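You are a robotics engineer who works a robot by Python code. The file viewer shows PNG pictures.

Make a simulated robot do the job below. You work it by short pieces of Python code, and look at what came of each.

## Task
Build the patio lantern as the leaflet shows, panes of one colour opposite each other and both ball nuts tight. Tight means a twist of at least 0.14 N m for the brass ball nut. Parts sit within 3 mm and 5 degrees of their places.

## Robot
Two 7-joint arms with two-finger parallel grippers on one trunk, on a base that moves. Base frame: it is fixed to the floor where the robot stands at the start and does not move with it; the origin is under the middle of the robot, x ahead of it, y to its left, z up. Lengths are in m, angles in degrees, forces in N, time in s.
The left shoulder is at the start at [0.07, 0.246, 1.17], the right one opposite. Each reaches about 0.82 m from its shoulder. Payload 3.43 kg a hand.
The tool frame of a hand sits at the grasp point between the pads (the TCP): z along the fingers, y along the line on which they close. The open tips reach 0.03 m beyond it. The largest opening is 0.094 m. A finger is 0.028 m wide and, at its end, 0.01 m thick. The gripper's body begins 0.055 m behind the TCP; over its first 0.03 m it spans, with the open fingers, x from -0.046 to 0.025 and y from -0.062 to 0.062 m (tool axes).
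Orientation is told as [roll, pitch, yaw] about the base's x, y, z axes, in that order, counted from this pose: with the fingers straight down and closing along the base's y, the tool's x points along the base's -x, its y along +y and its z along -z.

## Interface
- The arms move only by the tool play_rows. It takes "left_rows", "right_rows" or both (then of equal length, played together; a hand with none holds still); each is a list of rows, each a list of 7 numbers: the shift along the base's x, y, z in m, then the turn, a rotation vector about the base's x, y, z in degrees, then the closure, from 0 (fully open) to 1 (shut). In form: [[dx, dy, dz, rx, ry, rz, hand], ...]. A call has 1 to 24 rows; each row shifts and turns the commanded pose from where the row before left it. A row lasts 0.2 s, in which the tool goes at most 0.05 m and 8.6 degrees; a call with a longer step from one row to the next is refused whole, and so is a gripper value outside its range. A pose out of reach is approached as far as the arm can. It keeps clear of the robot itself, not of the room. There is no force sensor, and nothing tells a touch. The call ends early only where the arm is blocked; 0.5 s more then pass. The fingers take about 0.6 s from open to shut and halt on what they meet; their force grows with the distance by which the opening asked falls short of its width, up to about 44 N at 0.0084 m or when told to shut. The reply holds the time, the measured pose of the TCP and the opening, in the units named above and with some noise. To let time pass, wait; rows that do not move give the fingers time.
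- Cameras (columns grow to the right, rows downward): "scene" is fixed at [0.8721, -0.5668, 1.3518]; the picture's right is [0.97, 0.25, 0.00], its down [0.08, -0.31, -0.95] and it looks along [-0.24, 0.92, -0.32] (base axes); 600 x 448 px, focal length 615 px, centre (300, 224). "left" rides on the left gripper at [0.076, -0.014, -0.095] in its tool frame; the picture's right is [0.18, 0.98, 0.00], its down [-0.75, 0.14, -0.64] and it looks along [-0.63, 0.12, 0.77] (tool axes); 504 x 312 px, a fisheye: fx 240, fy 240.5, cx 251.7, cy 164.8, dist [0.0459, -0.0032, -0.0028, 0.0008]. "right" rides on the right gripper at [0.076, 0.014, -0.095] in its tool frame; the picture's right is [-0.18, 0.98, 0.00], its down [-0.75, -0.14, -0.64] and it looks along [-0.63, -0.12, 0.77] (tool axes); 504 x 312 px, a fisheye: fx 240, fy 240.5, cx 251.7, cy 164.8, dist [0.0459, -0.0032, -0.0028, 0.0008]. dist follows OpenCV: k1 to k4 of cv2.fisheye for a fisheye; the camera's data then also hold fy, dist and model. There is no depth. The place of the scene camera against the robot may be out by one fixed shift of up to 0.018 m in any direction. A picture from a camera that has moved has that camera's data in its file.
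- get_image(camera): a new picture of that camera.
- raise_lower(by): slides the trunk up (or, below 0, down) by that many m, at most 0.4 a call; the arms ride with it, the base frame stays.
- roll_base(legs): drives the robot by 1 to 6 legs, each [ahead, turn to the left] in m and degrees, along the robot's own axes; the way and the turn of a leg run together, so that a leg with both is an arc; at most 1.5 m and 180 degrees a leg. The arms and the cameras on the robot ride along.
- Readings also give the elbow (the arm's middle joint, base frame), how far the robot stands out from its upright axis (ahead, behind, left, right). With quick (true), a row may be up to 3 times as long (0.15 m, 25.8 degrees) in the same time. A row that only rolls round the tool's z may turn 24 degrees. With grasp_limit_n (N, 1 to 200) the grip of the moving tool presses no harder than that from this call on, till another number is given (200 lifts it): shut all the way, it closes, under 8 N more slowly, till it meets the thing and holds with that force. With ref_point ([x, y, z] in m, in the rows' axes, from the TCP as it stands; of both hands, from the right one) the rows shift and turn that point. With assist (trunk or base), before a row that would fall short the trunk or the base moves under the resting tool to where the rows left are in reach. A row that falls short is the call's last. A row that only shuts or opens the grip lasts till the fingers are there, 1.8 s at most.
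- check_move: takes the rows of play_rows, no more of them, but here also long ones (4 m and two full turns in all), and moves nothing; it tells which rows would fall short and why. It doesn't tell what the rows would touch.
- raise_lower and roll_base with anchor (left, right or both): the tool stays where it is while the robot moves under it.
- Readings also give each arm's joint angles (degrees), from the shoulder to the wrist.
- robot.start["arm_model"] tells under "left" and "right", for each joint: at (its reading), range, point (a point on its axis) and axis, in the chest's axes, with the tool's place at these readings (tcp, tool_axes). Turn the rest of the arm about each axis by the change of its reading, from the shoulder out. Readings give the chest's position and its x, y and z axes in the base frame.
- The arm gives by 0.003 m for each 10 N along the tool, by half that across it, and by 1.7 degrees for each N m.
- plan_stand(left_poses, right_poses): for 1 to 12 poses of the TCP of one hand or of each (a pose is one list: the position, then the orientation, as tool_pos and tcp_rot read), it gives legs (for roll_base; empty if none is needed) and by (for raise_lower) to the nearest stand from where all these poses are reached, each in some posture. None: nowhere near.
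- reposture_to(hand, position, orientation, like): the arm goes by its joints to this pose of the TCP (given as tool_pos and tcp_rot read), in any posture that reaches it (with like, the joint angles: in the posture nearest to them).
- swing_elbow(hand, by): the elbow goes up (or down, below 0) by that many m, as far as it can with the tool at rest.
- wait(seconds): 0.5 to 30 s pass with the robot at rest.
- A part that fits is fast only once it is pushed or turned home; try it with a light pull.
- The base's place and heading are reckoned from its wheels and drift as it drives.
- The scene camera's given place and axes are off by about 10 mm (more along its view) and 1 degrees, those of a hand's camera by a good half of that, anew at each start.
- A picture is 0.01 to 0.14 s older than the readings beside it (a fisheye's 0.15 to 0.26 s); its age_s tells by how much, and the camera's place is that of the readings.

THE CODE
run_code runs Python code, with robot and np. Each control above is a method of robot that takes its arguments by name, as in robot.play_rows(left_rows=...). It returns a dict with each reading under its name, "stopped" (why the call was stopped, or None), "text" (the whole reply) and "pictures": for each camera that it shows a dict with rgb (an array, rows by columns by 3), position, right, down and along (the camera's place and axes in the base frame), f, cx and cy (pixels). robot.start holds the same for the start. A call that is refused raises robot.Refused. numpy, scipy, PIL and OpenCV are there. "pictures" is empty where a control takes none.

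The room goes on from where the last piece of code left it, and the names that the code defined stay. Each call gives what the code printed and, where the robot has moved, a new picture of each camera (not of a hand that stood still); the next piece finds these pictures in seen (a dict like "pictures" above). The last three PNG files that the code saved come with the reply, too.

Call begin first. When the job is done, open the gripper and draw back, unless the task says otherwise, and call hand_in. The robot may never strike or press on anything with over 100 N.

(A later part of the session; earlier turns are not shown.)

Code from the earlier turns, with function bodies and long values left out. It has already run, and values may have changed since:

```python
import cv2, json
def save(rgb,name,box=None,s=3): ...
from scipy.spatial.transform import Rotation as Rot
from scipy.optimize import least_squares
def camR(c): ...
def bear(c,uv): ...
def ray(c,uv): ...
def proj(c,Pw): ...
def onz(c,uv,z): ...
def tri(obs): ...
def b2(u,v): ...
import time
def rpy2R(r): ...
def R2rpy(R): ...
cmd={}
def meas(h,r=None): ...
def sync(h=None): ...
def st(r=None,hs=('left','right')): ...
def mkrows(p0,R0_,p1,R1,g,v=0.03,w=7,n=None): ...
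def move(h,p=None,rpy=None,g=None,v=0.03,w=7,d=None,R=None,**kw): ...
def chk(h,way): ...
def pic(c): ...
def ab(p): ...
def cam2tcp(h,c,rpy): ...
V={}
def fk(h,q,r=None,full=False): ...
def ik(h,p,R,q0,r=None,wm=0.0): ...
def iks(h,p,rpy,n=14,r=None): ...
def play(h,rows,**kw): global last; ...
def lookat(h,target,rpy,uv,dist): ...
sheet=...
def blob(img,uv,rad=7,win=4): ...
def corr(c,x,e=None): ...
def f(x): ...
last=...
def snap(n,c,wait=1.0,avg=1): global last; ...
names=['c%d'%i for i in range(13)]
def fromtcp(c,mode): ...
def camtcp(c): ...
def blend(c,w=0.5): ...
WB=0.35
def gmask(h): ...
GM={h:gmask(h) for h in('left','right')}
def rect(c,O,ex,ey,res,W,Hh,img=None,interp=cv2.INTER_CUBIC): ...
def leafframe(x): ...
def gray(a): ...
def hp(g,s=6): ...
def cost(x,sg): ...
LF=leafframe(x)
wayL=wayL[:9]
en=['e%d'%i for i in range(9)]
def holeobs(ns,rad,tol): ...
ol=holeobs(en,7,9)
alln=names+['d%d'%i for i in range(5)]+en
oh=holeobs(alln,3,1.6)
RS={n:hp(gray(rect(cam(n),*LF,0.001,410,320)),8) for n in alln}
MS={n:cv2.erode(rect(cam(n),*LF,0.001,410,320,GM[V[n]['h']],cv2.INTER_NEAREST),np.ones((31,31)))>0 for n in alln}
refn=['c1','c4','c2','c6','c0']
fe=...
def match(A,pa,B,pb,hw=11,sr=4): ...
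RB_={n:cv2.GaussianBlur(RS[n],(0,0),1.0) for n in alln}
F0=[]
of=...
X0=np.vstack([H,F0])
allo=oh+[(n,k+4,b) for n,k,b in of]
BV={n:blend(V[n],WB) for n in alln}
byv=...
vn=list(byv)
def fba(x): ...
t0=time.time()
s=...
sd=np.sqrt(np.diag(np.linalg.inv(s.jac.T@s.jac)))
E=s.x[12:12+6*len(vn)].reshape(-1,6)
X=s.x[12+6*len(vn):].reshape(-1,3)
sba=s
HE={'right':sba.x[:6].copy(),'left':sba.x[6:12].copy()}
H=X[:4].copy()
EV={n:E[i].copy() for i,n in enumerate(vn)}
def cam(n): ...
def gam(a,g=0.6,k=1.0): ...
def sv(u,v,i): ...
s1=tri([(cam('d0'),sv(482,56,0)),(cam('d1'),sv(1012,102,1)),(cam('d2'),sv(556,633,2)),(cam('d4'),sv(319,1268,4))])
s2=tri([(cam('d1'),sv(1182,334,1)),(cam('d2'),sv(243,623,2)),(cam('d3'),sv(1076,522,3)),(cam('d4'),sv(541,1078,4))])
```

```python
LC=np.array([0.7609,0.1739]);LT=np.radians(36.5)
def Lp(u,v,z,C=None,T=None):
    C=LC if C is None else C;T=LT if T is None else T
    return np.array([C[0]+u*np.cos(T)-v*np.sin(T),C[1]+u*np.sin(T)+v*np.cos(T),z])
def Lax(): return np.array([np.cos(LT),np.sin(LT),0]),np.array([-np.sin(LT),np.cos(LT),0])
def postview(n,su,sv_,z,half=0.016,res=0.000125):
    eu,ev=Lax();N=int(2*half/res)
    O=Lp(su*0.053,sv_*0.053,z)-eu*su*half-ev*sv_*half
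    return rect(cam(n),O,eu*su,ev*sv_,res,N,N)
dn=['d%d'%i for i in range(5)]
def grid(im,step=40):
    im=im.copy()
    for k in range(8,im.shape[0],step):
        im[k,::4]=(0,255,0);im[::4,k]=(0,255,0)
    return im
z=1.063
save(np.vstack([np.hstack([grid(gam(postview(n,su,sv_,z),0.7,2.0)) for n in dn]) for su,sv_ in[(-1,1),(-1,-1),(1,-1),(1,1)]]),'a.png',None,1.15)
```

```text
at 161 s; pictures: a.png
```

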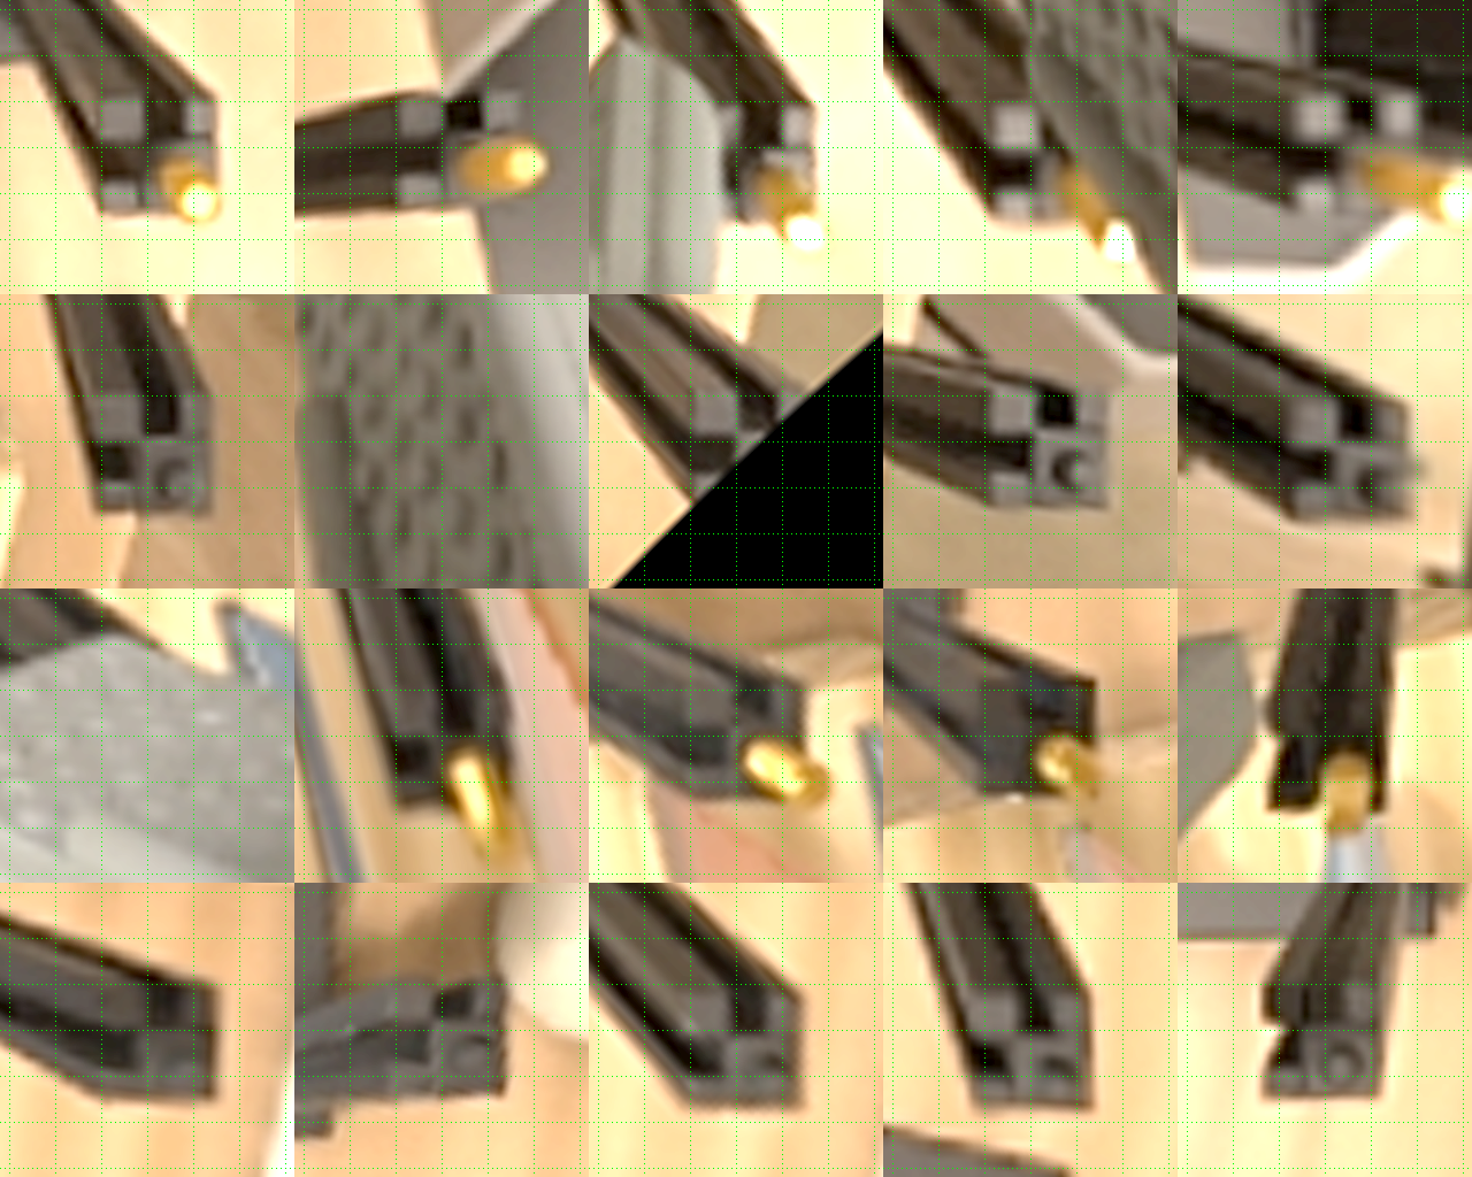

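```python
from scipy.ndimage import map_coordinates
import itertools
SG=np.array(list(itertools.product([-1,1],repeat=3)))
EDG=[(i,j) for i in range(8) for j in range(i+1,8) if np.abs(SG[i]-SG[j]).sum()==2]
def Rz(t): return Rot.from_rotvec([0,0,t]).as_matrix()
def hitbox(o,D,box,grow=0.0):
    c,R,hs=box;ol=(o-c)@R;Dl=D@R;Dl=np.where(np.abs(Dl)<1e-9,1e-9,Dl)
    t1=(-hs-grow-ol)/Dl;t2=(hs+grow-ol)/Dl
    tn=np.minimum(t1,t2).max(-1);tf=np.maximum(t1,t2).min(-1)
    return (tn<tf)&(tf>0),tn
def silsamples(c,boxes,step=0.004,mask=None,others=(),skip=None):
    out=[]
    for bi,(cc,R,hs) in enumerate(boxes):
        ol=(c['position']-cc)@R
        for i,j in EDG:
            ax=[k for k in range(3) if SG[i][k]==SG[j][k]]
            vis=[SG[i][k]*ol[k]>hs[k] for k in ax]
            if vis[0]==vis[1]: continue
            L=np.linalg.norm((SG[i]-SG[j])*hs);n=max(2,int(L/step))
            if L<0.006: continue
            ts=(np.arange(n)+0.5)/n;ts=0.5+(ts-0.5)*(1-0.003/L)
            S=SG[i]+(SG[j]-SG[i])*ts[:,None];Pw=cc+(S*hs)@R.T
            ok=np.ones(n,bool)
            if skip: ok&=~skip(bi,S)
            for bj,b in enumerate(list(boxes)+list(others)):
                if bj!=bi: ok&=~hitbox(c['position'],Pw-c['position'],b,0.003)[0]
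            uv=proj(c,Pw);tg=proj(c,Pw+R@((SG[j]-SG[i])*0.0005))-uv;tg/=np.linalg.norm(tg,axis=1,keepdims=True)+1e-9
            nn=np.c_[tg[:,1],-tg[:,0]]
            Si=S.copy()*hs;Si[:,ax]-=np.sign(Si[:,ax])*0.0005
            nn*=-np.sign(((proj(c,cc+Si@R.T)-uv)*nn).sum(1))[:,None]
            Hh,W=c['rgb'].shape[:2]
            ok&=(uv[:,0]>4)&(uv[:,0]<W-5)&(uv[:,1]>4)&(uv[:,1]<Hh-5)
            for k in np.where(ok)[0]:
                if mask is None or mask[int(uv[k,1]),int(uv[k,0])]: out.append((bi,S[k],uv[k],nn[k]))
    return out
def findedge(g,uv,nn,rng_=2.5,thr=12,pol=1):
    ts=np.arange(-rng_-0.5,rng_+0.51,0.125);tg=np.array([-nn[1],nn[0]])
    pr=np.mean([map_coordinates(g,(uv+k*tg+ts[:,None]*nn)[:,::-1].T,order=3,prefilter=False,mode='nearest') for k in(-1,0,1)],0)
    d=(pr[8:]-pr[:-8]);d=np.abs(d) if pol==0 else d*pol
    k=d.argmax()
    if k==0 or k==len(d)-1 or d[k]<thr: return None
    t=ts[k+4]+0.125*0.5*(d[k-1]-d[k+1])/(d[k-1]-2*d[k]+d[k+1])
    return uv+t*nn
def fitboxes(views,model,x0,free,rngs=(4,2,1.5),thr=12,skip=None,others=(),step=0.004,verbose=True,chan=None,pol=1):
    x=np.array(x0,float);cs=[cam(n) if isinstance(n,str) else n for n in views]
    gs=[(c['rgb'][...,0] if chan is None else chan(c['rgb'])).astype(float) for c in cs]
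    for rg in rngs:
        D=[]
        for c,g in zip(cs,gs):
            o=[]
            for bi,S,uv,nn in silsamples(c,model(x),step,c.get('mask',GM.get(c.get('h'))),others,skip):
                e=findedge(g,uv,nn,rg,thr,pol)
                if e is not None: o.append((bi,S,e,nn))
            D.append([np.array(a) for a in zip(*o)] if o else None)
        def f(y):
            z=x.copy();z[free]=y;B=model(z);Cc=np.array([b[0] for b in B]);Rr=np.array([b[1] for b in B]);Hs=np.array([b[2] for b in B])
            return np.concatenate([((proj(c,Cc[d[0]]+np.einsum('nij,nj->ni',Rr[d[0]],d[1]*Hs[d[0]]))-d[2])*d[3]).sum(1) for c,d in zip(cs,D) if d]+[(y-np.array(x0)[free])*3])
        s=least_squares(f,x[free],x_scale=0.001,loss='cauchy',f_scale=0.2*rg);x[free]=s.x
    if verbose: print('n',len(s.fun),'mad',np.median(np.abs(s.fun)).round(3))
    fitboxes.D=D
    return x
def lantern(x):
    cx,cy,th,pi_,po,zt,b,zb,z0=x[:9];R=Rz(th);C=np.array([cx,cy,0])
    B=[(C+[0,0,(zb+z0)/2],R,np.array([b,b,(zb-z0)/2]))]
    for su,sv_ in[(-1,1),(-1,-1),(1,-1),(1,1)]:
        B.append((C+R@np.array([su*(pi_+po)/2,sv_*(pi_+po)/2,(zt+zb)/2]),R,np.array([(po-pi_)/2,(po-pi_)/2,(zt-zb)/2])))
    return B
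xl=np.array([0.7609,0.1739,np.radians(36.5),0.048,0.0603,1.064,0.063,0.912,0.900])
lv=dn+['c5','c7','c8','c12','c3','e2','e3','e4']
xl=fitboxes(lv,lantern,xl,list(range(9)));print(xl,np.degrees(xl[2]))
for n in lv:
    y=fitboxes([n],lantern,xl,[0,1,2],rngs=(2,1.5),verbose=False);print(n,(y-xl)[:2]*1000,np.degrees(y[2]-xl[2]))
def draw(c,boxes=(),pts=(),box=None,s=3,g=0.7,col=(0,255,0),lines=()):
    x0,y0,x1,y1=box or (0,0,c['rgb'].shape[1],c['rgb'].shape[0])
    im=cv2.resize(gam(c['rgb'][y0:y1,x0:x1],g),None,fx=s,fy=s,interpolation=cv2.INTER_CUBIC)
    def T(Pw): return np.round(((proj(c,Pw)-[x0,y0]+0.5)*s-0.5)*16).astype(np.int32)
    ls=list(lines)
    for cc,R,hs in boxes:
        Vv=cc+(SG*hs)@R.T
        ls+=[np.linspace(Vv[i],Vv[j],10) for i,j in EDG]
    for l in ls: cv2.polylines(im,[T(l)],False,col,1,cv2.LINE_AA,4)
    for p in pts: cv2.circle(im,tuple(map(int,T(np.array(p)))),32,(255,0,0),-1,cv2.LINE_AA,4)
    return im
save(np.hstack([draw(cam('d0'),lantern(xl),box=(140,0,350,200),s=4),draw(cam('d3'),lantern(xl),box=(180,20,390,220),s=4)]),'a.png',None,1)
```

```text
n 2973 mad 0.141
[0.7607 0.1739 0.6429 0.0472 0.0596 1.0664 0.0657 0.9128 0.9049] 36.836421462588724
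d0 [-0.0127  0.02  ] -0.061556787247120125
d1 [0.0229 0.1809] -0.08141964363780325
d2 [-0.4146 -0.3092] -0.13390577098432974
d3 [-0.2282 -0.0499] -0.07127172535925579
d4 [ 0.1632 -0.2371] -0.054720535091178926
c5 [0.0802 0.1495] -0.03978391290890255
c7 [-0.0459  0.0419] 0.06284955618338929
c8 [0.1111 0.252 ] -0.13069923101551958
c12 [-0.0443 -0.1601] -0.04139546861530442
c3 [0.1569 0.0807] 0.03389367943903832
e2 [0.4241 0.1565] 0.07014756608433112
e3 [ 0.2662 -0.0854] 0.010748626518115263
e4 [-0.0681 -0.0197] -0.05936811462314867
at 161 s; pictures: a.png
```

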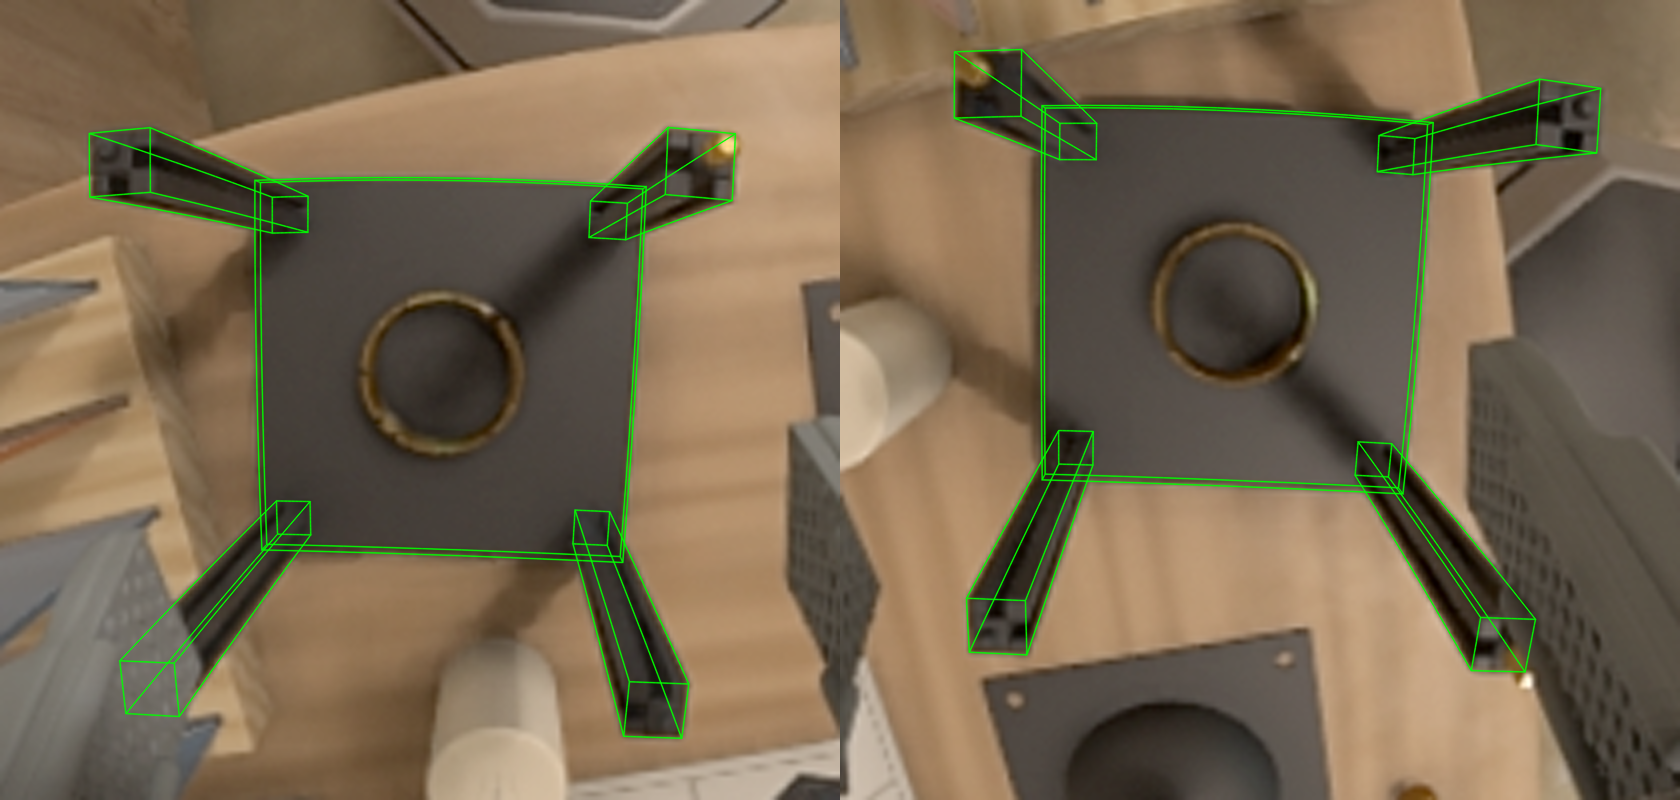

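```python
LC=xl[:2].copy();LT=xl[2];ZT=xl[5]
sel=[('d0',-1,1),('d0',-1,-1),('d3',-1,-1),('d4',-1,-1),('d1',-1,1),('d4',-1,1),('d3',1,1),('d4',1,1),('d3',-1,1),('d2',1,1)]
A=np.mean([postview(n,a,b,ZT).astype(float) for n,a,b in sel],0);A=(A+A.transpose(1,0,2))/2
g=A.mean(-1);xs=37+np.arange(256)*0.125
pr=g[(xs>48.3)&(xs<50.8)].mean(0)
print([(x,round(p,1)) for x,p in zip(xs[72:192:4],pr[72:192:4])])
save(grid(gam(A,0.7,2.5)),'a.png',None,3)
# top-down views
eu,ev=Lax()
def top(n,c,z,half,res):
    N=int(2*half/res);O=np.array([c[0],c[1],z])+eu*half+ev*half
    return rect(cam(n),O,-ev,-eu,res,N,N)
save(np.hstack([grid(gam(top(n,LC,0.925,0.032,0.00025))) for n in dn]),'b.png',None,1.2)
cw=tri([(cam('d0'),sv(397,294,0)),(cam('d2'),sv(307,734,2)),(cam('d3'),sv(1018,648,3)),(cam('d4'),sv(387,967,4))]);print(cw)
save(np.hstack([grid(gam(top(n,cw[0],cw[0][2],0.032,0.00025),1)) for n in ['d0','d2','d3','d4','c12']]),'c.png',None,1.2)
```

```text
[(np.float64(46.0), np.float64(32.7)), (np.float64(46.5), np.float64(36.2)), (np.float64(47.0), np.float64(38.3)), (np.float64(47.5), np.float64(41.3)), (np.float64(48.0), np.float64(44.3)), (np.float64(48.5), np.float64(47.1)), (np.float64(49.0), np.float64(48.2)), (np.float64(49.5), np.float64(48.2)), (np.float64(50.0), np.float64(48.3)), (np.float64(50.5), np.float64(47.7)), (np.float64(51.0), np.float64(44.5)), (np.float64(51.5), np.float64(36.1)), (np.float64(52.0), np.float64(24.3)), (np.float64(52.5), np.float64(14.5)), (np.float64(53.0), np.float64(9.5)), (np.float64(53.5), np.float64(8.3)), (np.float64(54.0), np.float64(8.2)), (np.float64(54.5), np.float64(8.0)), (np.float64(55.0), np.float64(9.4)), (np.float64(55.5), np.float64(15.4)), (np.float64(56.0), np.float64(26.9)), (np.float64(56.5), np.float64(38.6)), (np.float64(57.0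), np.float64(46.0)), (np.float64(57.5), np.float64(48.8)), (np.float64(58.0), np.float64(47.9)), (np.float64(58.5), np.float64(46.5)), (np.float64(59.0), np.float64(49.8)), (np.float64(59.5), np.float64(60.4)), (np.float64(60.0), np.float64(74.4)), (np.float64(60.5), np.float64(85.6))]
(array([0.8439, 0.2656, 0.9812]), [array([-0.4,  0.8]), array([ 0.5, -0.8]), array([-0.2, -0.1]), array([-0.8,  0.1])])
at 161 s; pictures: a.png, b.png, c.png
```

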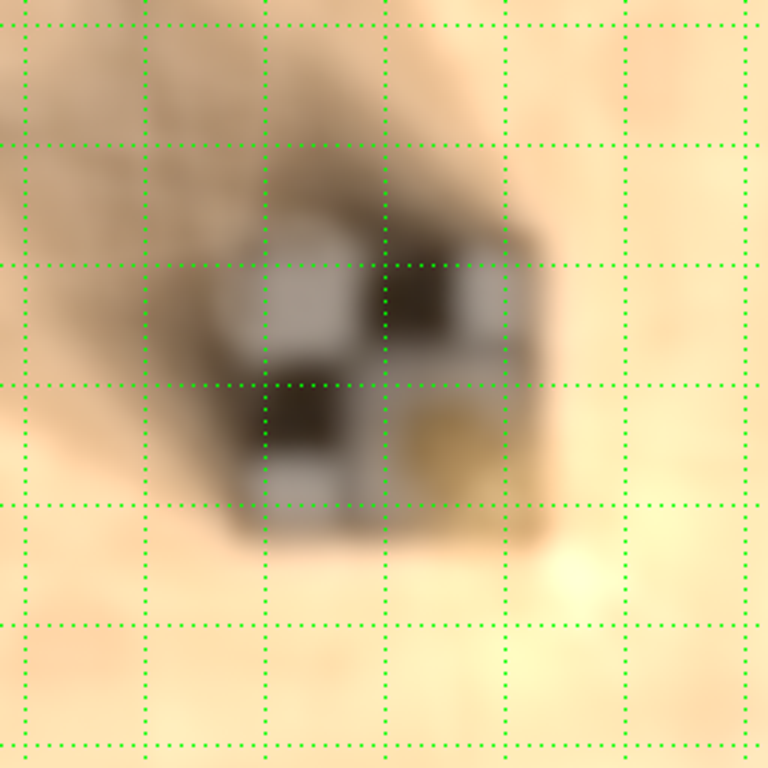

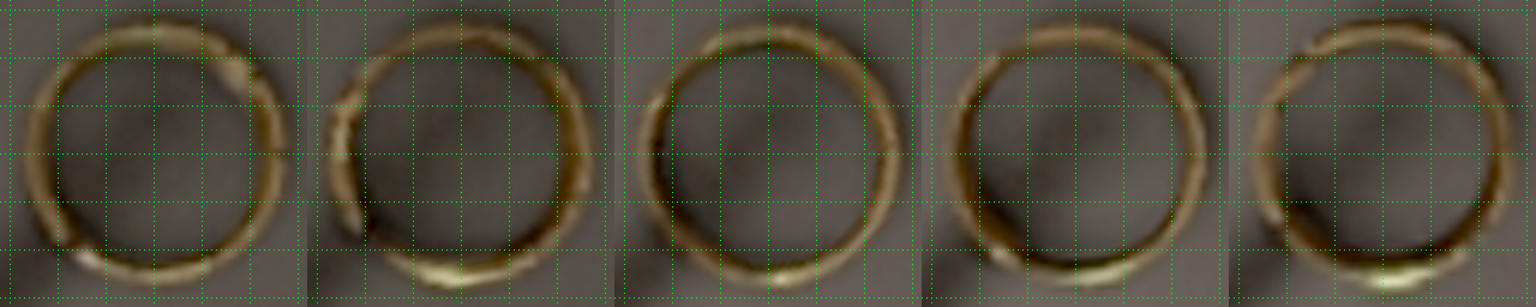

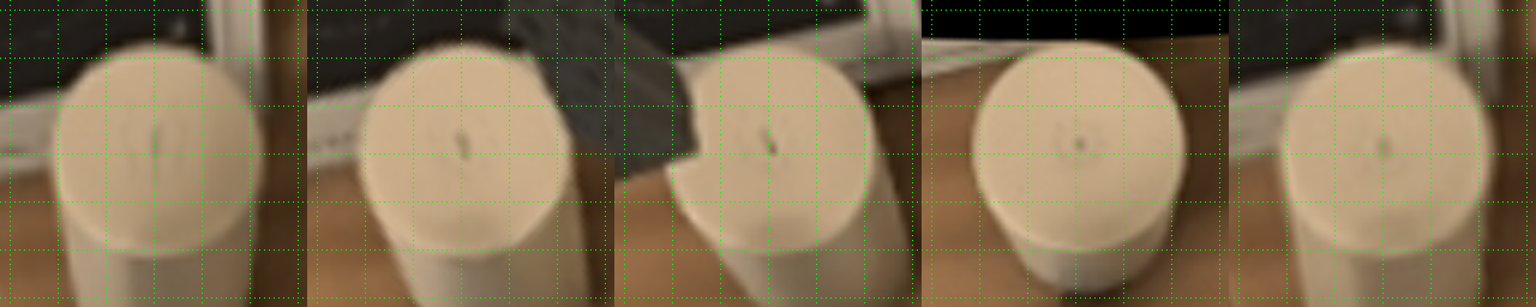

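```python
def pose(h,wait=0.7):
    c=snap('_'+h,h,wait);return blend(c,WB)['tcpb']
def perr(h,p,R,pe):
    return np.round((pe[0]-p)*1000,2),np.round(Rot.from_matrix(pe[1]@R.T).as_rotvec(degrees=True),2)
def goto(h,p,rpy=None,n=1,R=None,quiet=False,**kw):
    p=np.array(p,float);R=R if R is not None else (cmd[h][1] if rpy is None else rpy2R(rpy))
    move(h,p,R=R,**kw)
    for i in range(n):
        cmd[h]=pose(h);e=perr(h,p,R,cmd[h])
        if not quiet: print(' err',*e)
        move(h,p,R=R)
def gopen(w): return float(np.clip(1-w/0.094,0,1))
def setgrip(h,g,**kw):
    play(h,[[0,0,0,0,0,0,g]],**kw);return last[h+'_opening']
LD=np.degrees(LT)
cand=np.array([0.8450,0.2658,0.980])
ycan=LD+20
def hd(y): return np.array([np.cos(np.radians(y)),np.sin(np.radians(y)),0])
pc=cand-hd(ycan)*0.005
r=chk('right',[([0.76,0.15,1.22],[0,0,ycan]),([pc[0],pc[1],1.15],[0,0,ycan]),([pc[0],pc[1],0.99],[0,0,ycan])])
move('right',[0.76,0.15,1.22],[0,0,ycan],g=gopen(0.07))
goto('right',[pc[0],pc[1],1.13],[0,0,ycan]);st(hs=['right'])
c=snap('k0','right')
def circ(c,r,z): 
    t=np.linspace(0,2*np.pi,50);return np.c_[c[0]+r*np.cos(t),c[1]+r*np.sin(t),z+0*t]
save(draw(cam('k0'),lantern(xl),lines=[circ(cand,0.022,0.98),circ(cand,0.022,0.90)]),'a.png',None,1)
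```

```text
every row is in reach
 err [ 1.36 -2.51 -0.71] [ 0.45 -0.27 -0.2 ]
right [0.8417, 0.2619, 1.131] [0.1, 0.2, 57.2] open 0.0699 J [105.0, 3.9, 73.4, 44.4, -33.0, -109.9, 51.6] elb [0.7173, -0.0494, 1.3068]
t 167.8 stopped None base [0.2952, -0.0549, 34.9] chest [0.2942, -0.057, 1.2434]
at 169 s; pictures: scene, right, a.png
```

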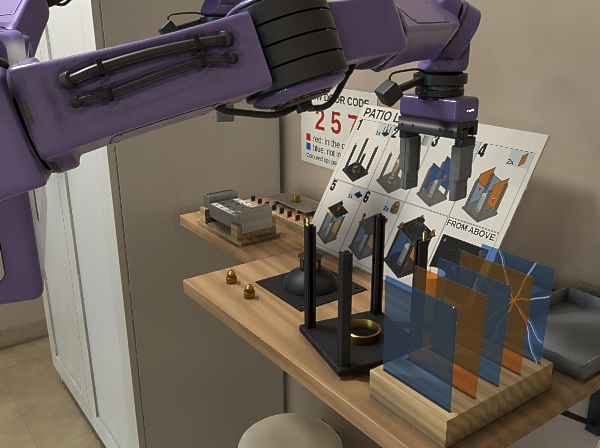

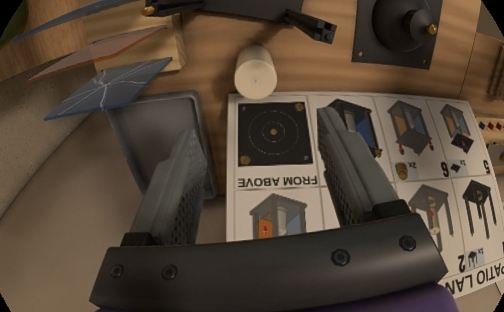

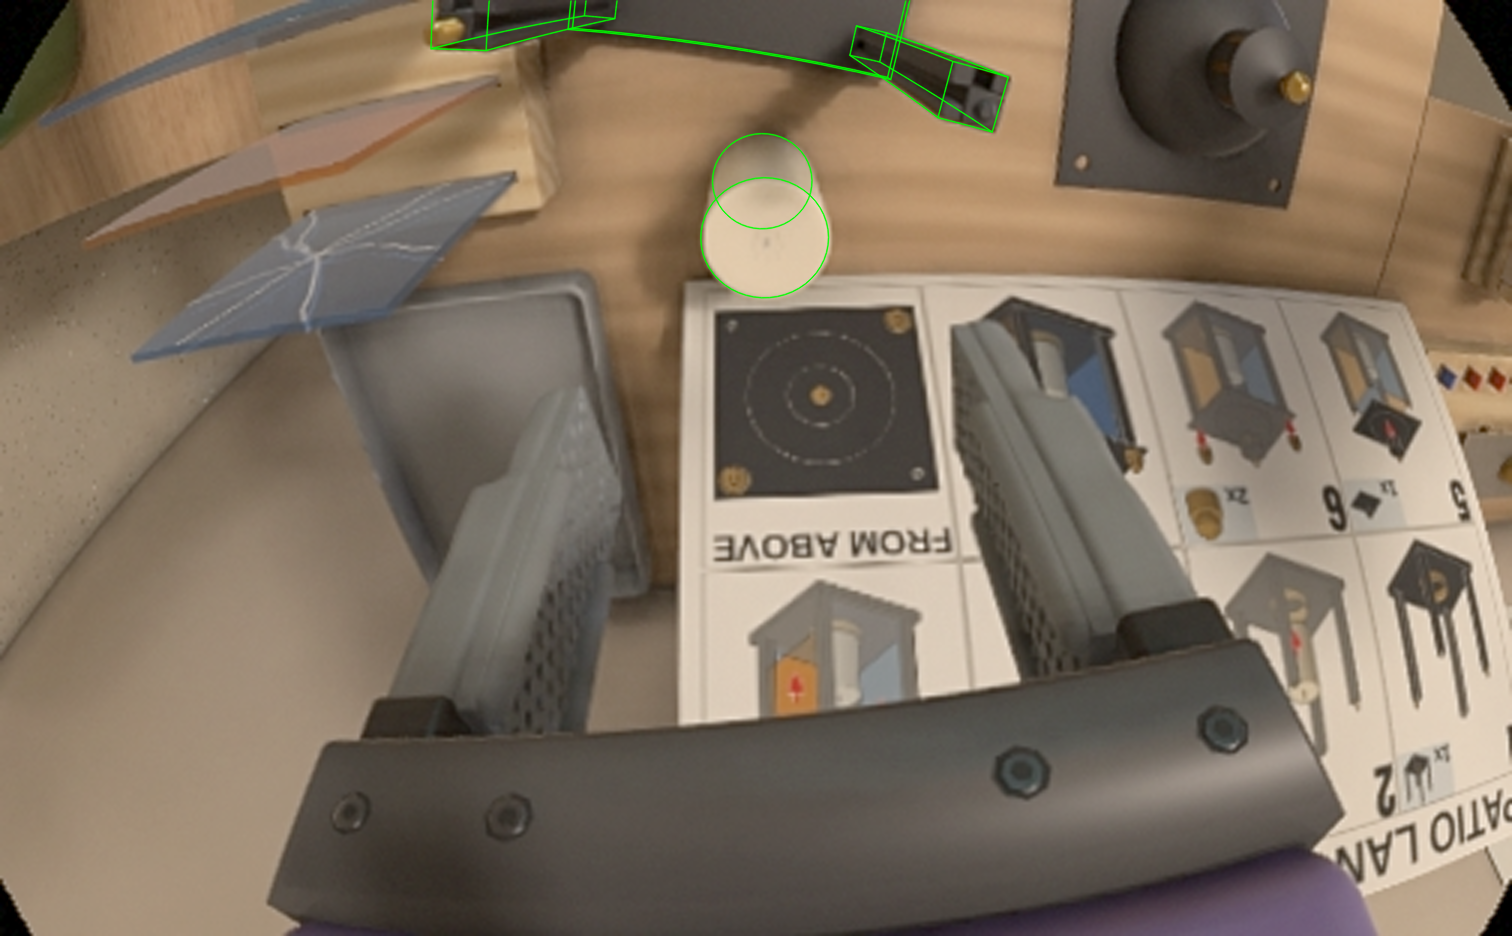

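```python
goto('right',[pc[0],pc[1],1.025],[0,0,ycan],v=0.02);st(hs=['right'])
c=snap('k1','right');S=pic('scene')
save(draw(cam('k1'),lantern(xl),lines=[circ(cand,0.022,0.98),circ(cand,0.022,0.90)]),'a.png',None,1)
save(S['rgb'],'b.png',(300,60,600,330),4)
```

```text
err [-0.08  0.22  1.66] [-0.2   0.01  0.35]
right [0.8409, 0.2622, 1.0254] [0.1, 0.2, 56.6] open 0.0699 J [94.6, 5.2, 73.7, 47.3, -45.7, -98.2, 48.6] elb [0.7276, -0.05, 1.2559]
t 171.6 stopped None base [0.2952, -0.0549, 34.9] chest [0.2931, -0.0566, 1.2415]
at 173 s; pictures: scene, right, a.png, b.png
```

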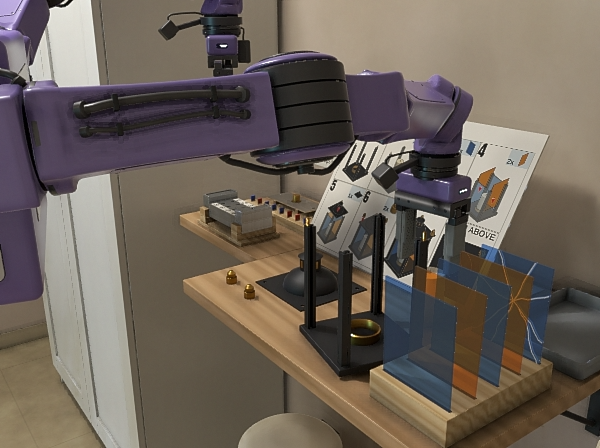

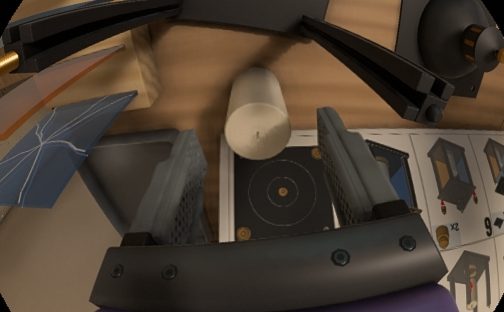

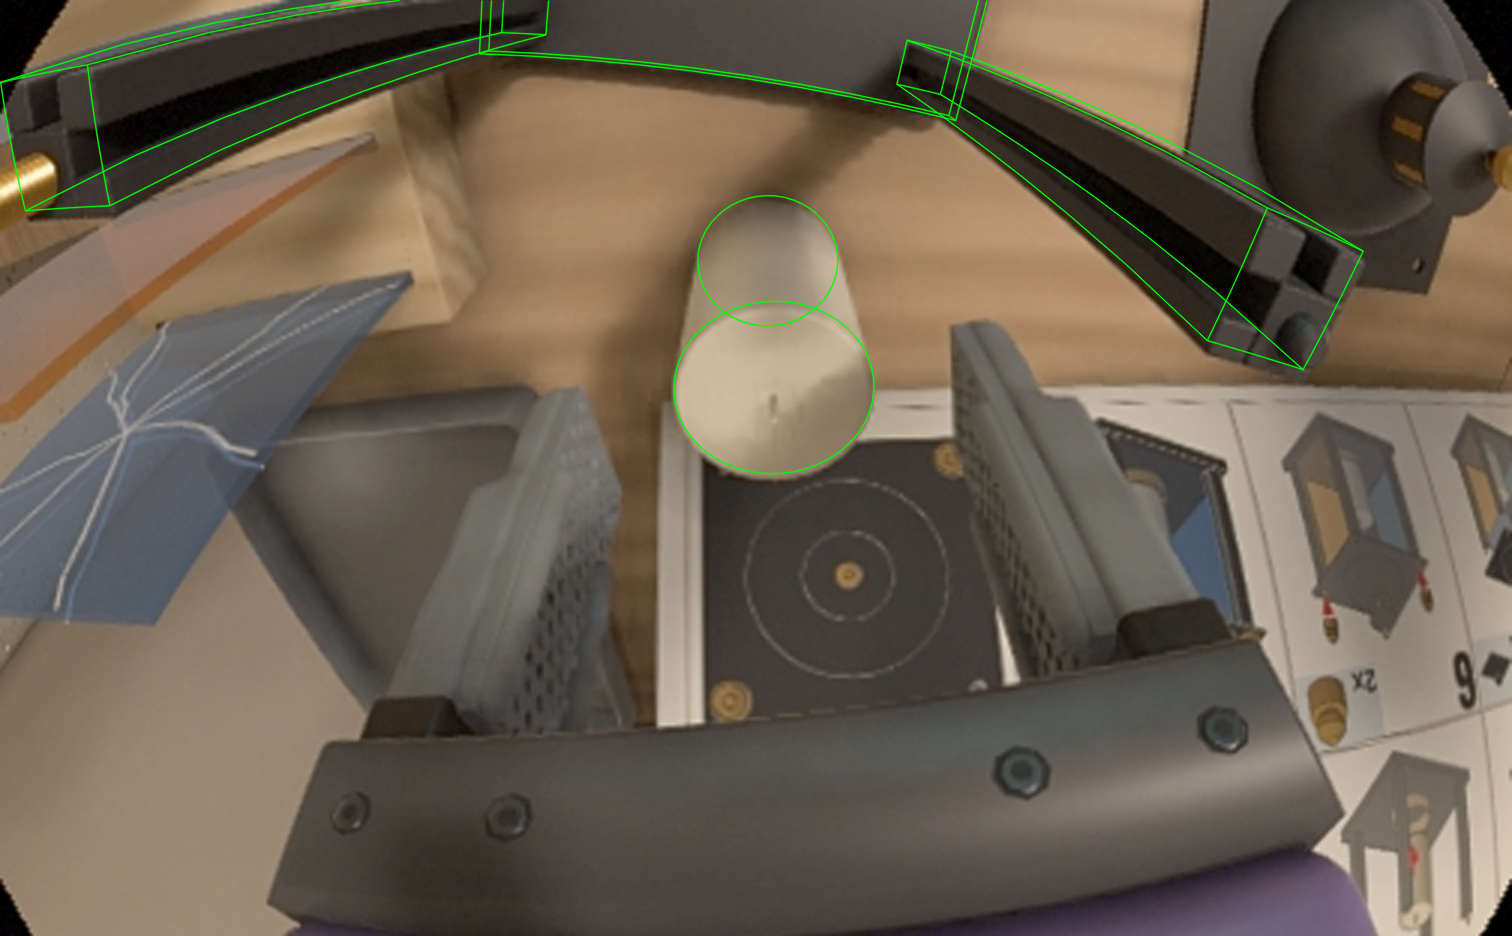

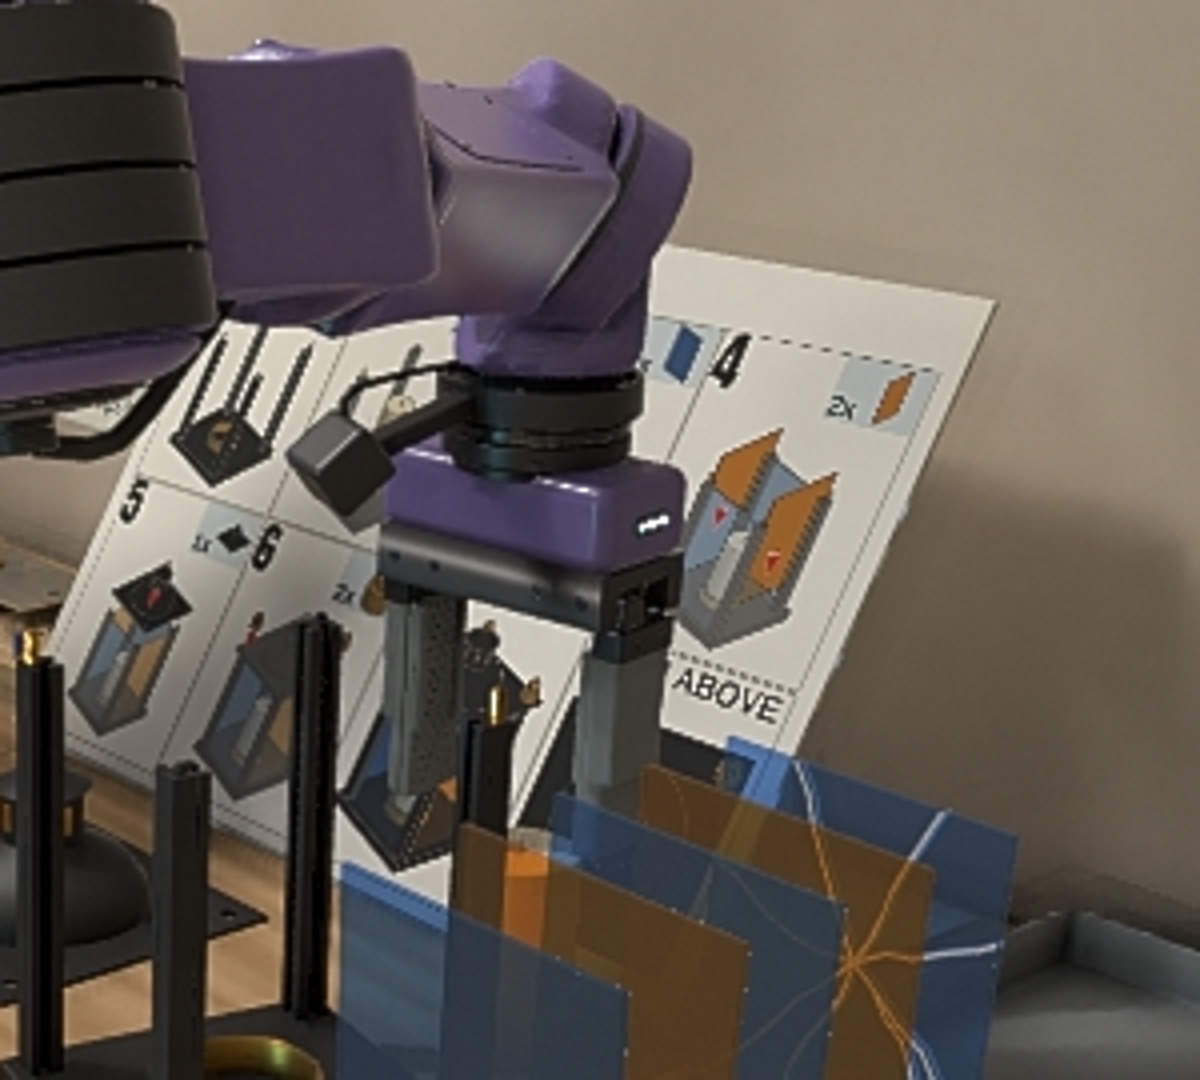

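```python
move('right',[pc[0],pc[1],0.990],[0,0,ycan],v=0.012)
print(setgrip('right',1.0,grasp_limit_n=18))
c=snap('k2','right');gp=blend(c,WB)['tcpb'];print(gp[0],last['right_opening'])
move('right',d=[0,0,0.03],v=0.012)
c=snap('k3','right');st(hs=['right'])
save(np.hstack([draw(cam('k2'),lines=[circ(cand,0.022,0.98),circ(cand,0.022,0.90)],box=(150,40,380,260)),draw(cam('k3'),lines=[circ(cand,0.022,1.01),circ(cand,0.022,0.93)],box=(150,40,380,260))]),'a.png',None,1)
```

```text
0.0445
[0.8416 0.2608 0.9899] 0.0444
right [0.8422, 0.2605, 1.019] [0.1, 0.2, 56.6] open 0.0444 J [95.0, 5.2, 71.5, 47.6, -44.6, -96.4, 47.6] elb [0.7309, -0.0535, 1.2572]
t 178.5 stopped None base [0.2952, -0.0549, 34.9] chest [0.2932, -0.0565, 1.2415]
at 178 s; pictures: scene, right, a.png
```

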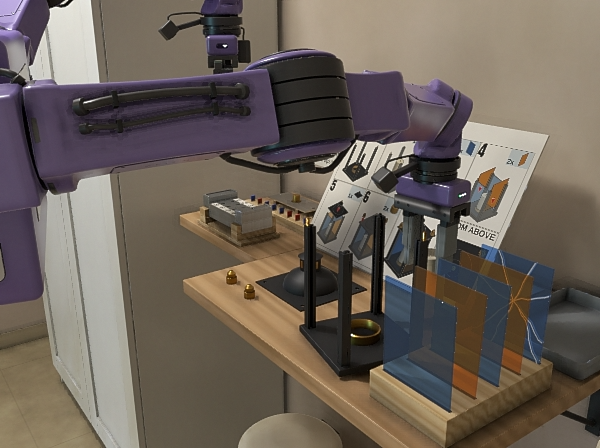

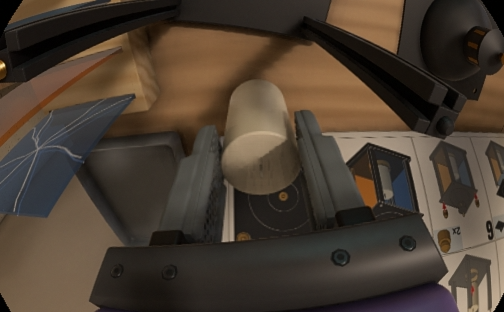

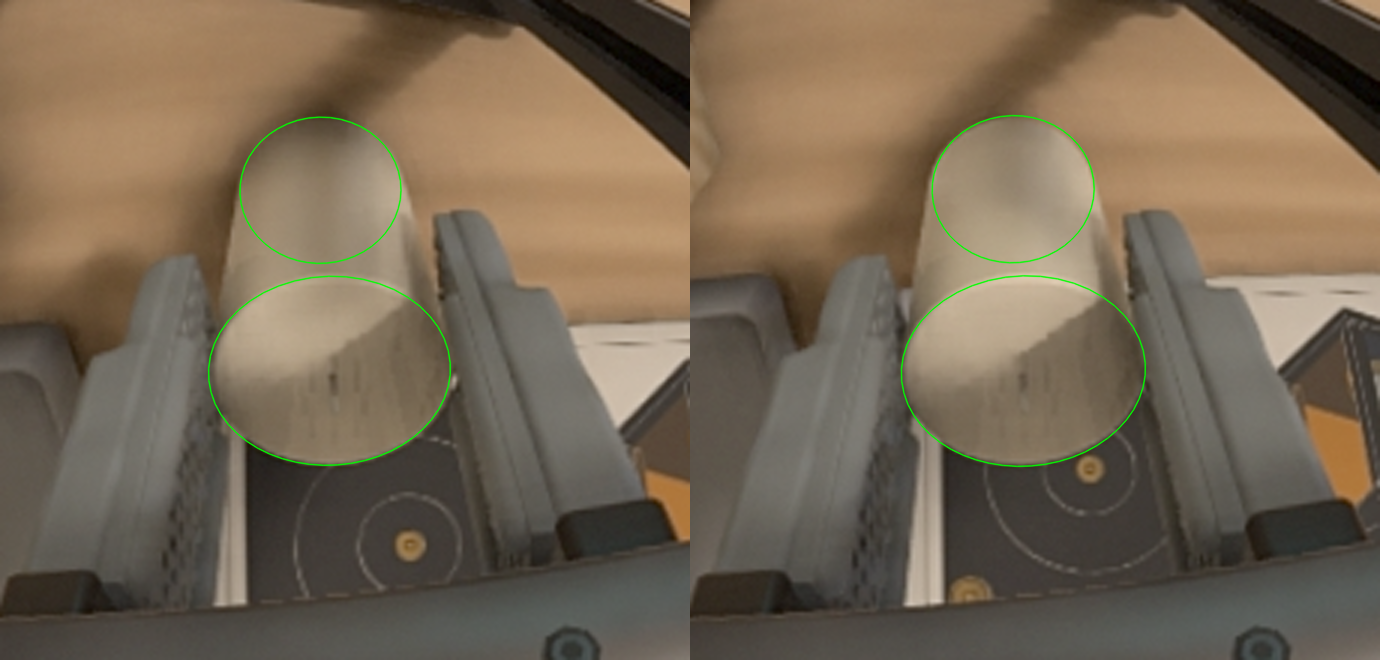

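```python
p2,R2=blend(V['k2'],WB)['tcpb'];cb_t=R2.T@(np.array([cand[0],cand[1],0.900])-p2);print(cb_t)
cb_t[1]=0
move('right',d=[0,0,0.175],v=0.025)
Rl=rpy2R([0,0,LD])
def ctcp(z): return np.array([LC[0],LC[1],z])-Rl@cb_t
goto('right',ctcp(1.10),R=Rl,v=0.025)
goto('right',ctcp(0.965),R=Rl,v=0.02);st(hs=['right'])
c=snap('k4','right');p,R=blend(c,WB)['tcpb'];b=p+R@cb_t;print(b)
save(draw(cam('k4'),lantern(xl),lines=[circ(b,0.022,b[2]),circ(LC,0.0235,0.925)]),'a.png',None,1)
save(pic('scene')['rgb'],'b.png',(250,100,550,400),4)
```

```text
[-0.0063 -0.0002  0.0899]
 err [-0.21 -0.76 -0.83] [ 0.2   0.24 -0.06]
 err [ 0.4  -1.24 -0.09] [-0.14 -0.32 -0.13]
right [0.7548, 0.171, 1.0531] [-0.2, 0.4, 36.8] open 0.0444 J [109.5, 26.0, 66.7, 93.4, -46.1, -89.9, 86.1] elb [0.7637, -0.1548, 1.3216]
t 186.4 stopped None base [0.2952, -0.0549, 34.9] chest [0.2941, -0.056, 1.2422]
[0.7598 0.1742 0.9649]
at 187 s; pictures: scene, right, a.png, b.png
```

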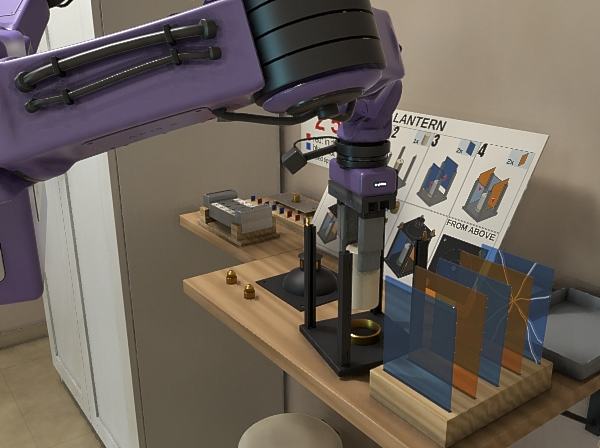

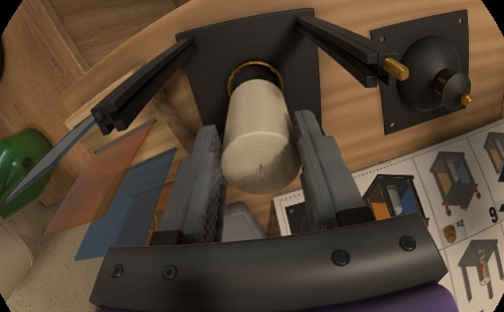

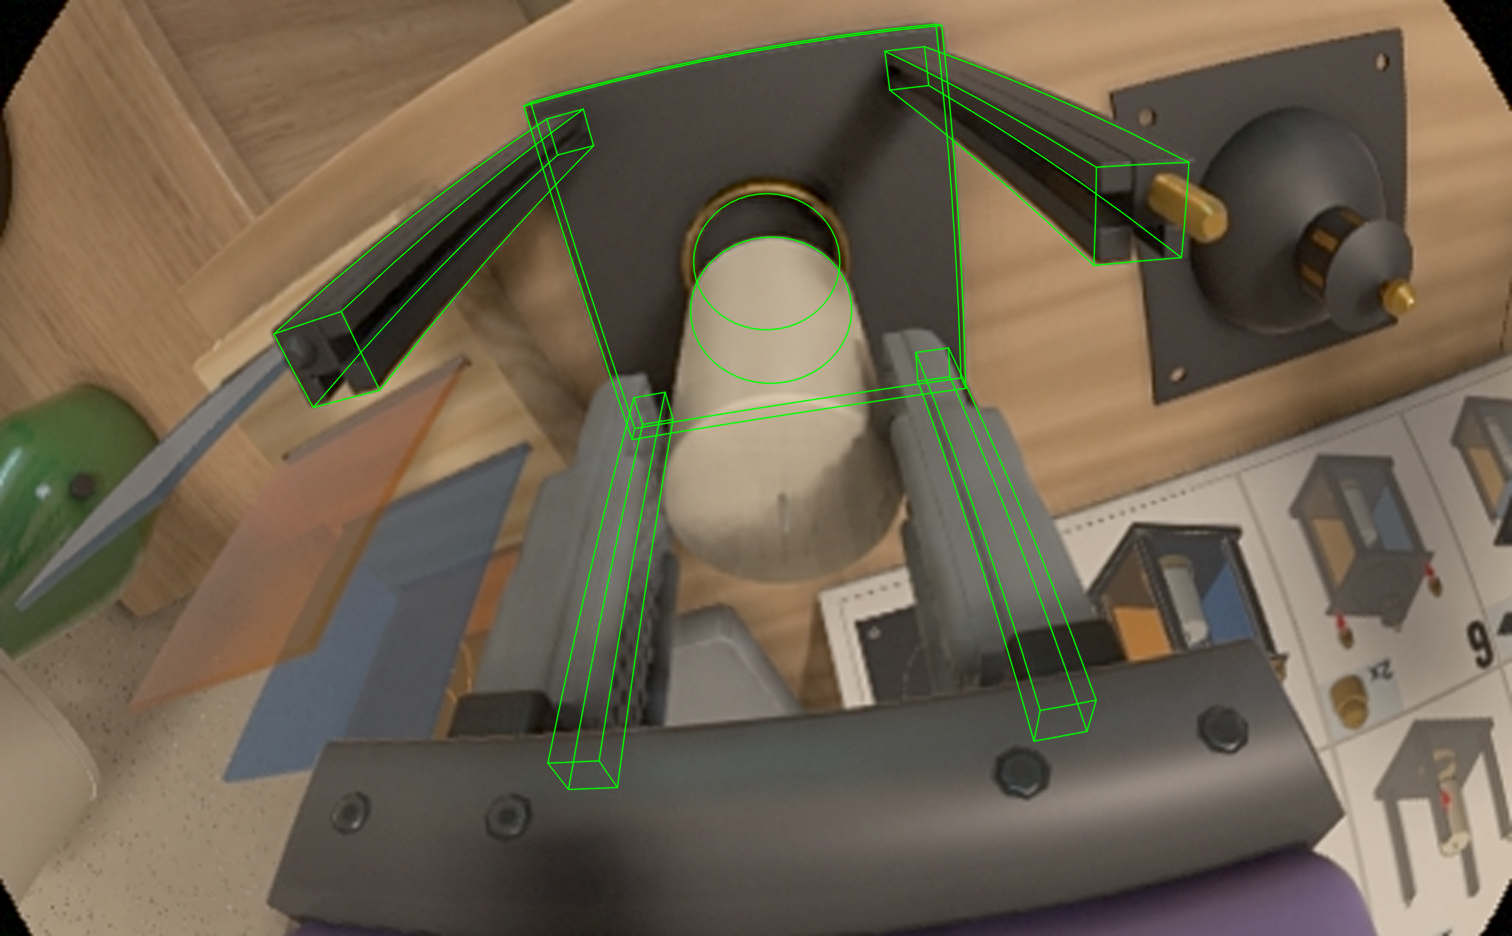

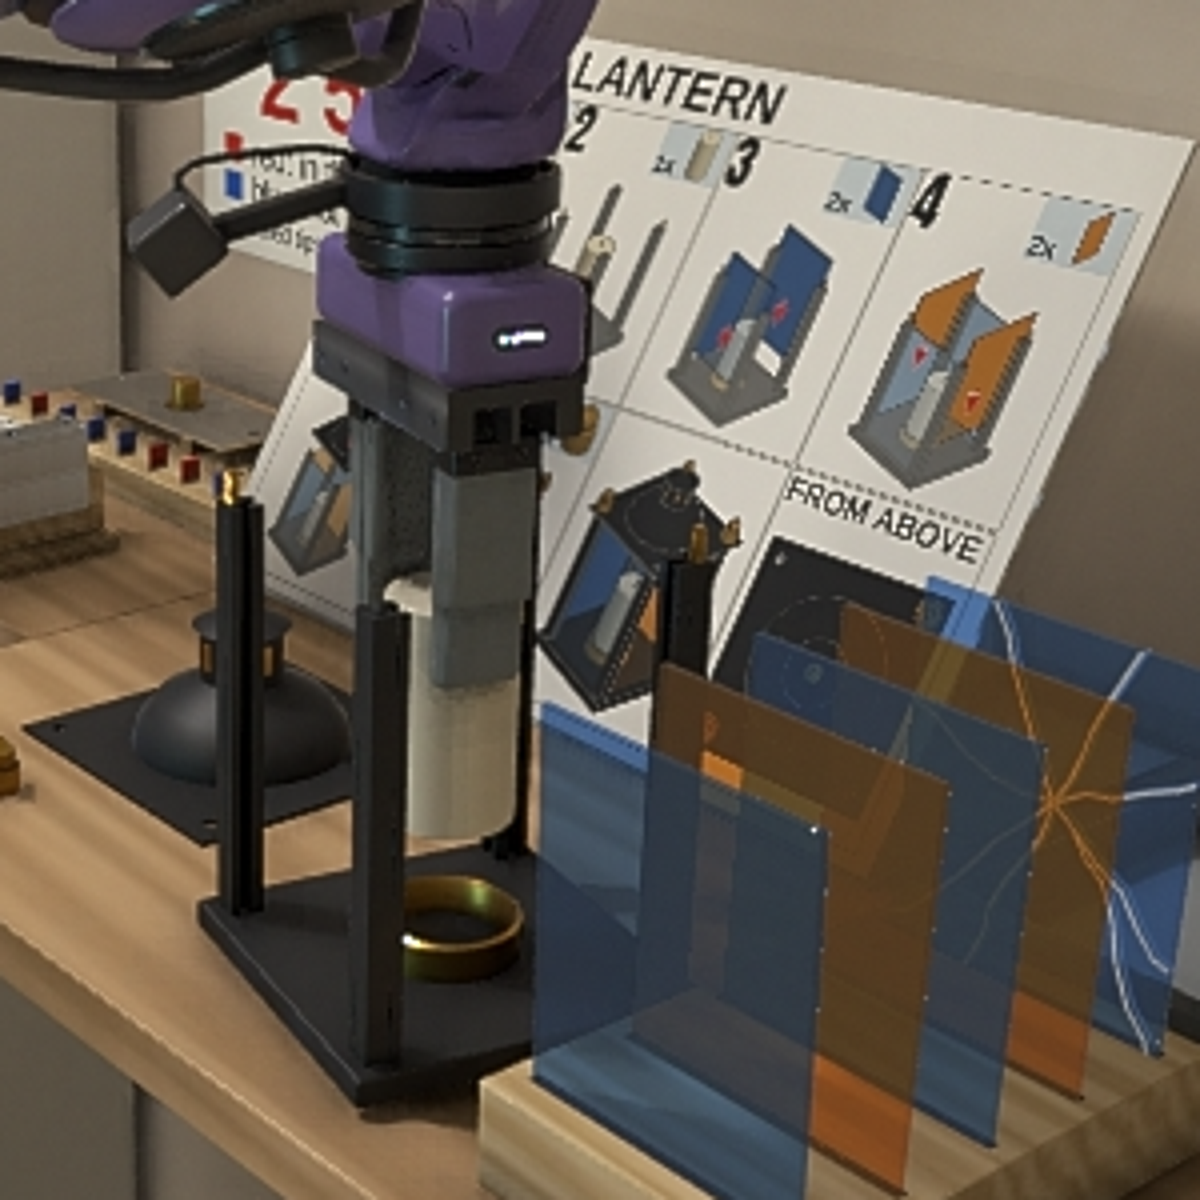

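```python
def vloc(n,rngs=(3,1.5),others=(),verbose=True,boxes=None,mask=None,sp=5e-4,sr=1.3e-3):
    """refine the camera pose of view n against the frame; returns the TCP pose in the frame's world"""
    c0=V[n];b=blend(c0,WB);h=c0['h'];e=np.zeros(6);B=boxes or lantern(xl);g=c0['rgb'][...,0].astype(float)
    for rg in rngs:
        c=corr(b,HE[h],e);o=[]
        for bi,S,uv,nn in silsamples(c,B,0.003,GM[h] if mask is None else mask,others):
            q=findedge(g,uv,nn,rg,14,1)
            if q is not None: o.append((B[bi][0]+B[bi][1]@(S*B[bi][2]),q,nn))
        Pw,Q,N=[np.array(a) for a in zip(*o)]
        s=least_squares(lambda e:np.r_[((proj(corr(b,HE[h],e),Pw)-Q)*N).sum(1),e/np.array([sp]*3+[sr]*3)*0.5],e,x_scale=1e-3,loss='cauchy',f_scale=0.2*rg+0.1);e=s.x
    EV[n]=e;p,R=b['tcpb'];dR=Rot.from_rotvec(e[3:]).as_matrix();cp=corr(b,HE[h])['position']
    if verbose: print(' vloc n',len(Pw),'mad',np.median(np.abs(s.fun)).round(2),'e',np.round(e[:3]*1000,2),np.round(np.degrees(e[3:]),2))
    return cp+e[:3]+dR@(p-cp),dR@R
def handmask(h,extra):
    m=GM[h].copy();cv2.fillPoly(m,[np.array(extra)],0);return m
mk=handmask('right',[(140,240),(195,118),(220,118),(226,75),(286,75),(292,105),(320,105),(380,220)])
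p,R=vloc('k4',mask=mk);print(p+R@cb_t)
cmd['right']=(p,R)
move('right',ctcp(0.931),R=Rl,v=0.012)
c=snap('k5','right');p,R=vloc('k5',mask=mk);b=p+R@cb_t;print(b,LC,R2rpy(R))
save(draw(cam('k5'),lantern(xl),lines=[circ(b,0.022,b[2]),circ(LC,0.0235,0.925)]),'a.png',None,1)
save(pic('scene')['rgb'],'b.png',(280,180,460,380),5)
```

```text
vloc n 198 mad 0.1 e [ 0.52  0.36 -0.37] [ 0.02  0.01 -0.02]
[0.7603 0.1746 0.9646]
 vloc n 196 mad 0.16 e [0.22 0.1  0.1 ] [ 0.04 -0.08  0.09]
[0.7601 0.1741 0.9311] [0.7607 0.1739] [ 0.1209 -0.3245 37.2694]
at 189 s; pictures: scene, right, a.png, b.png
```

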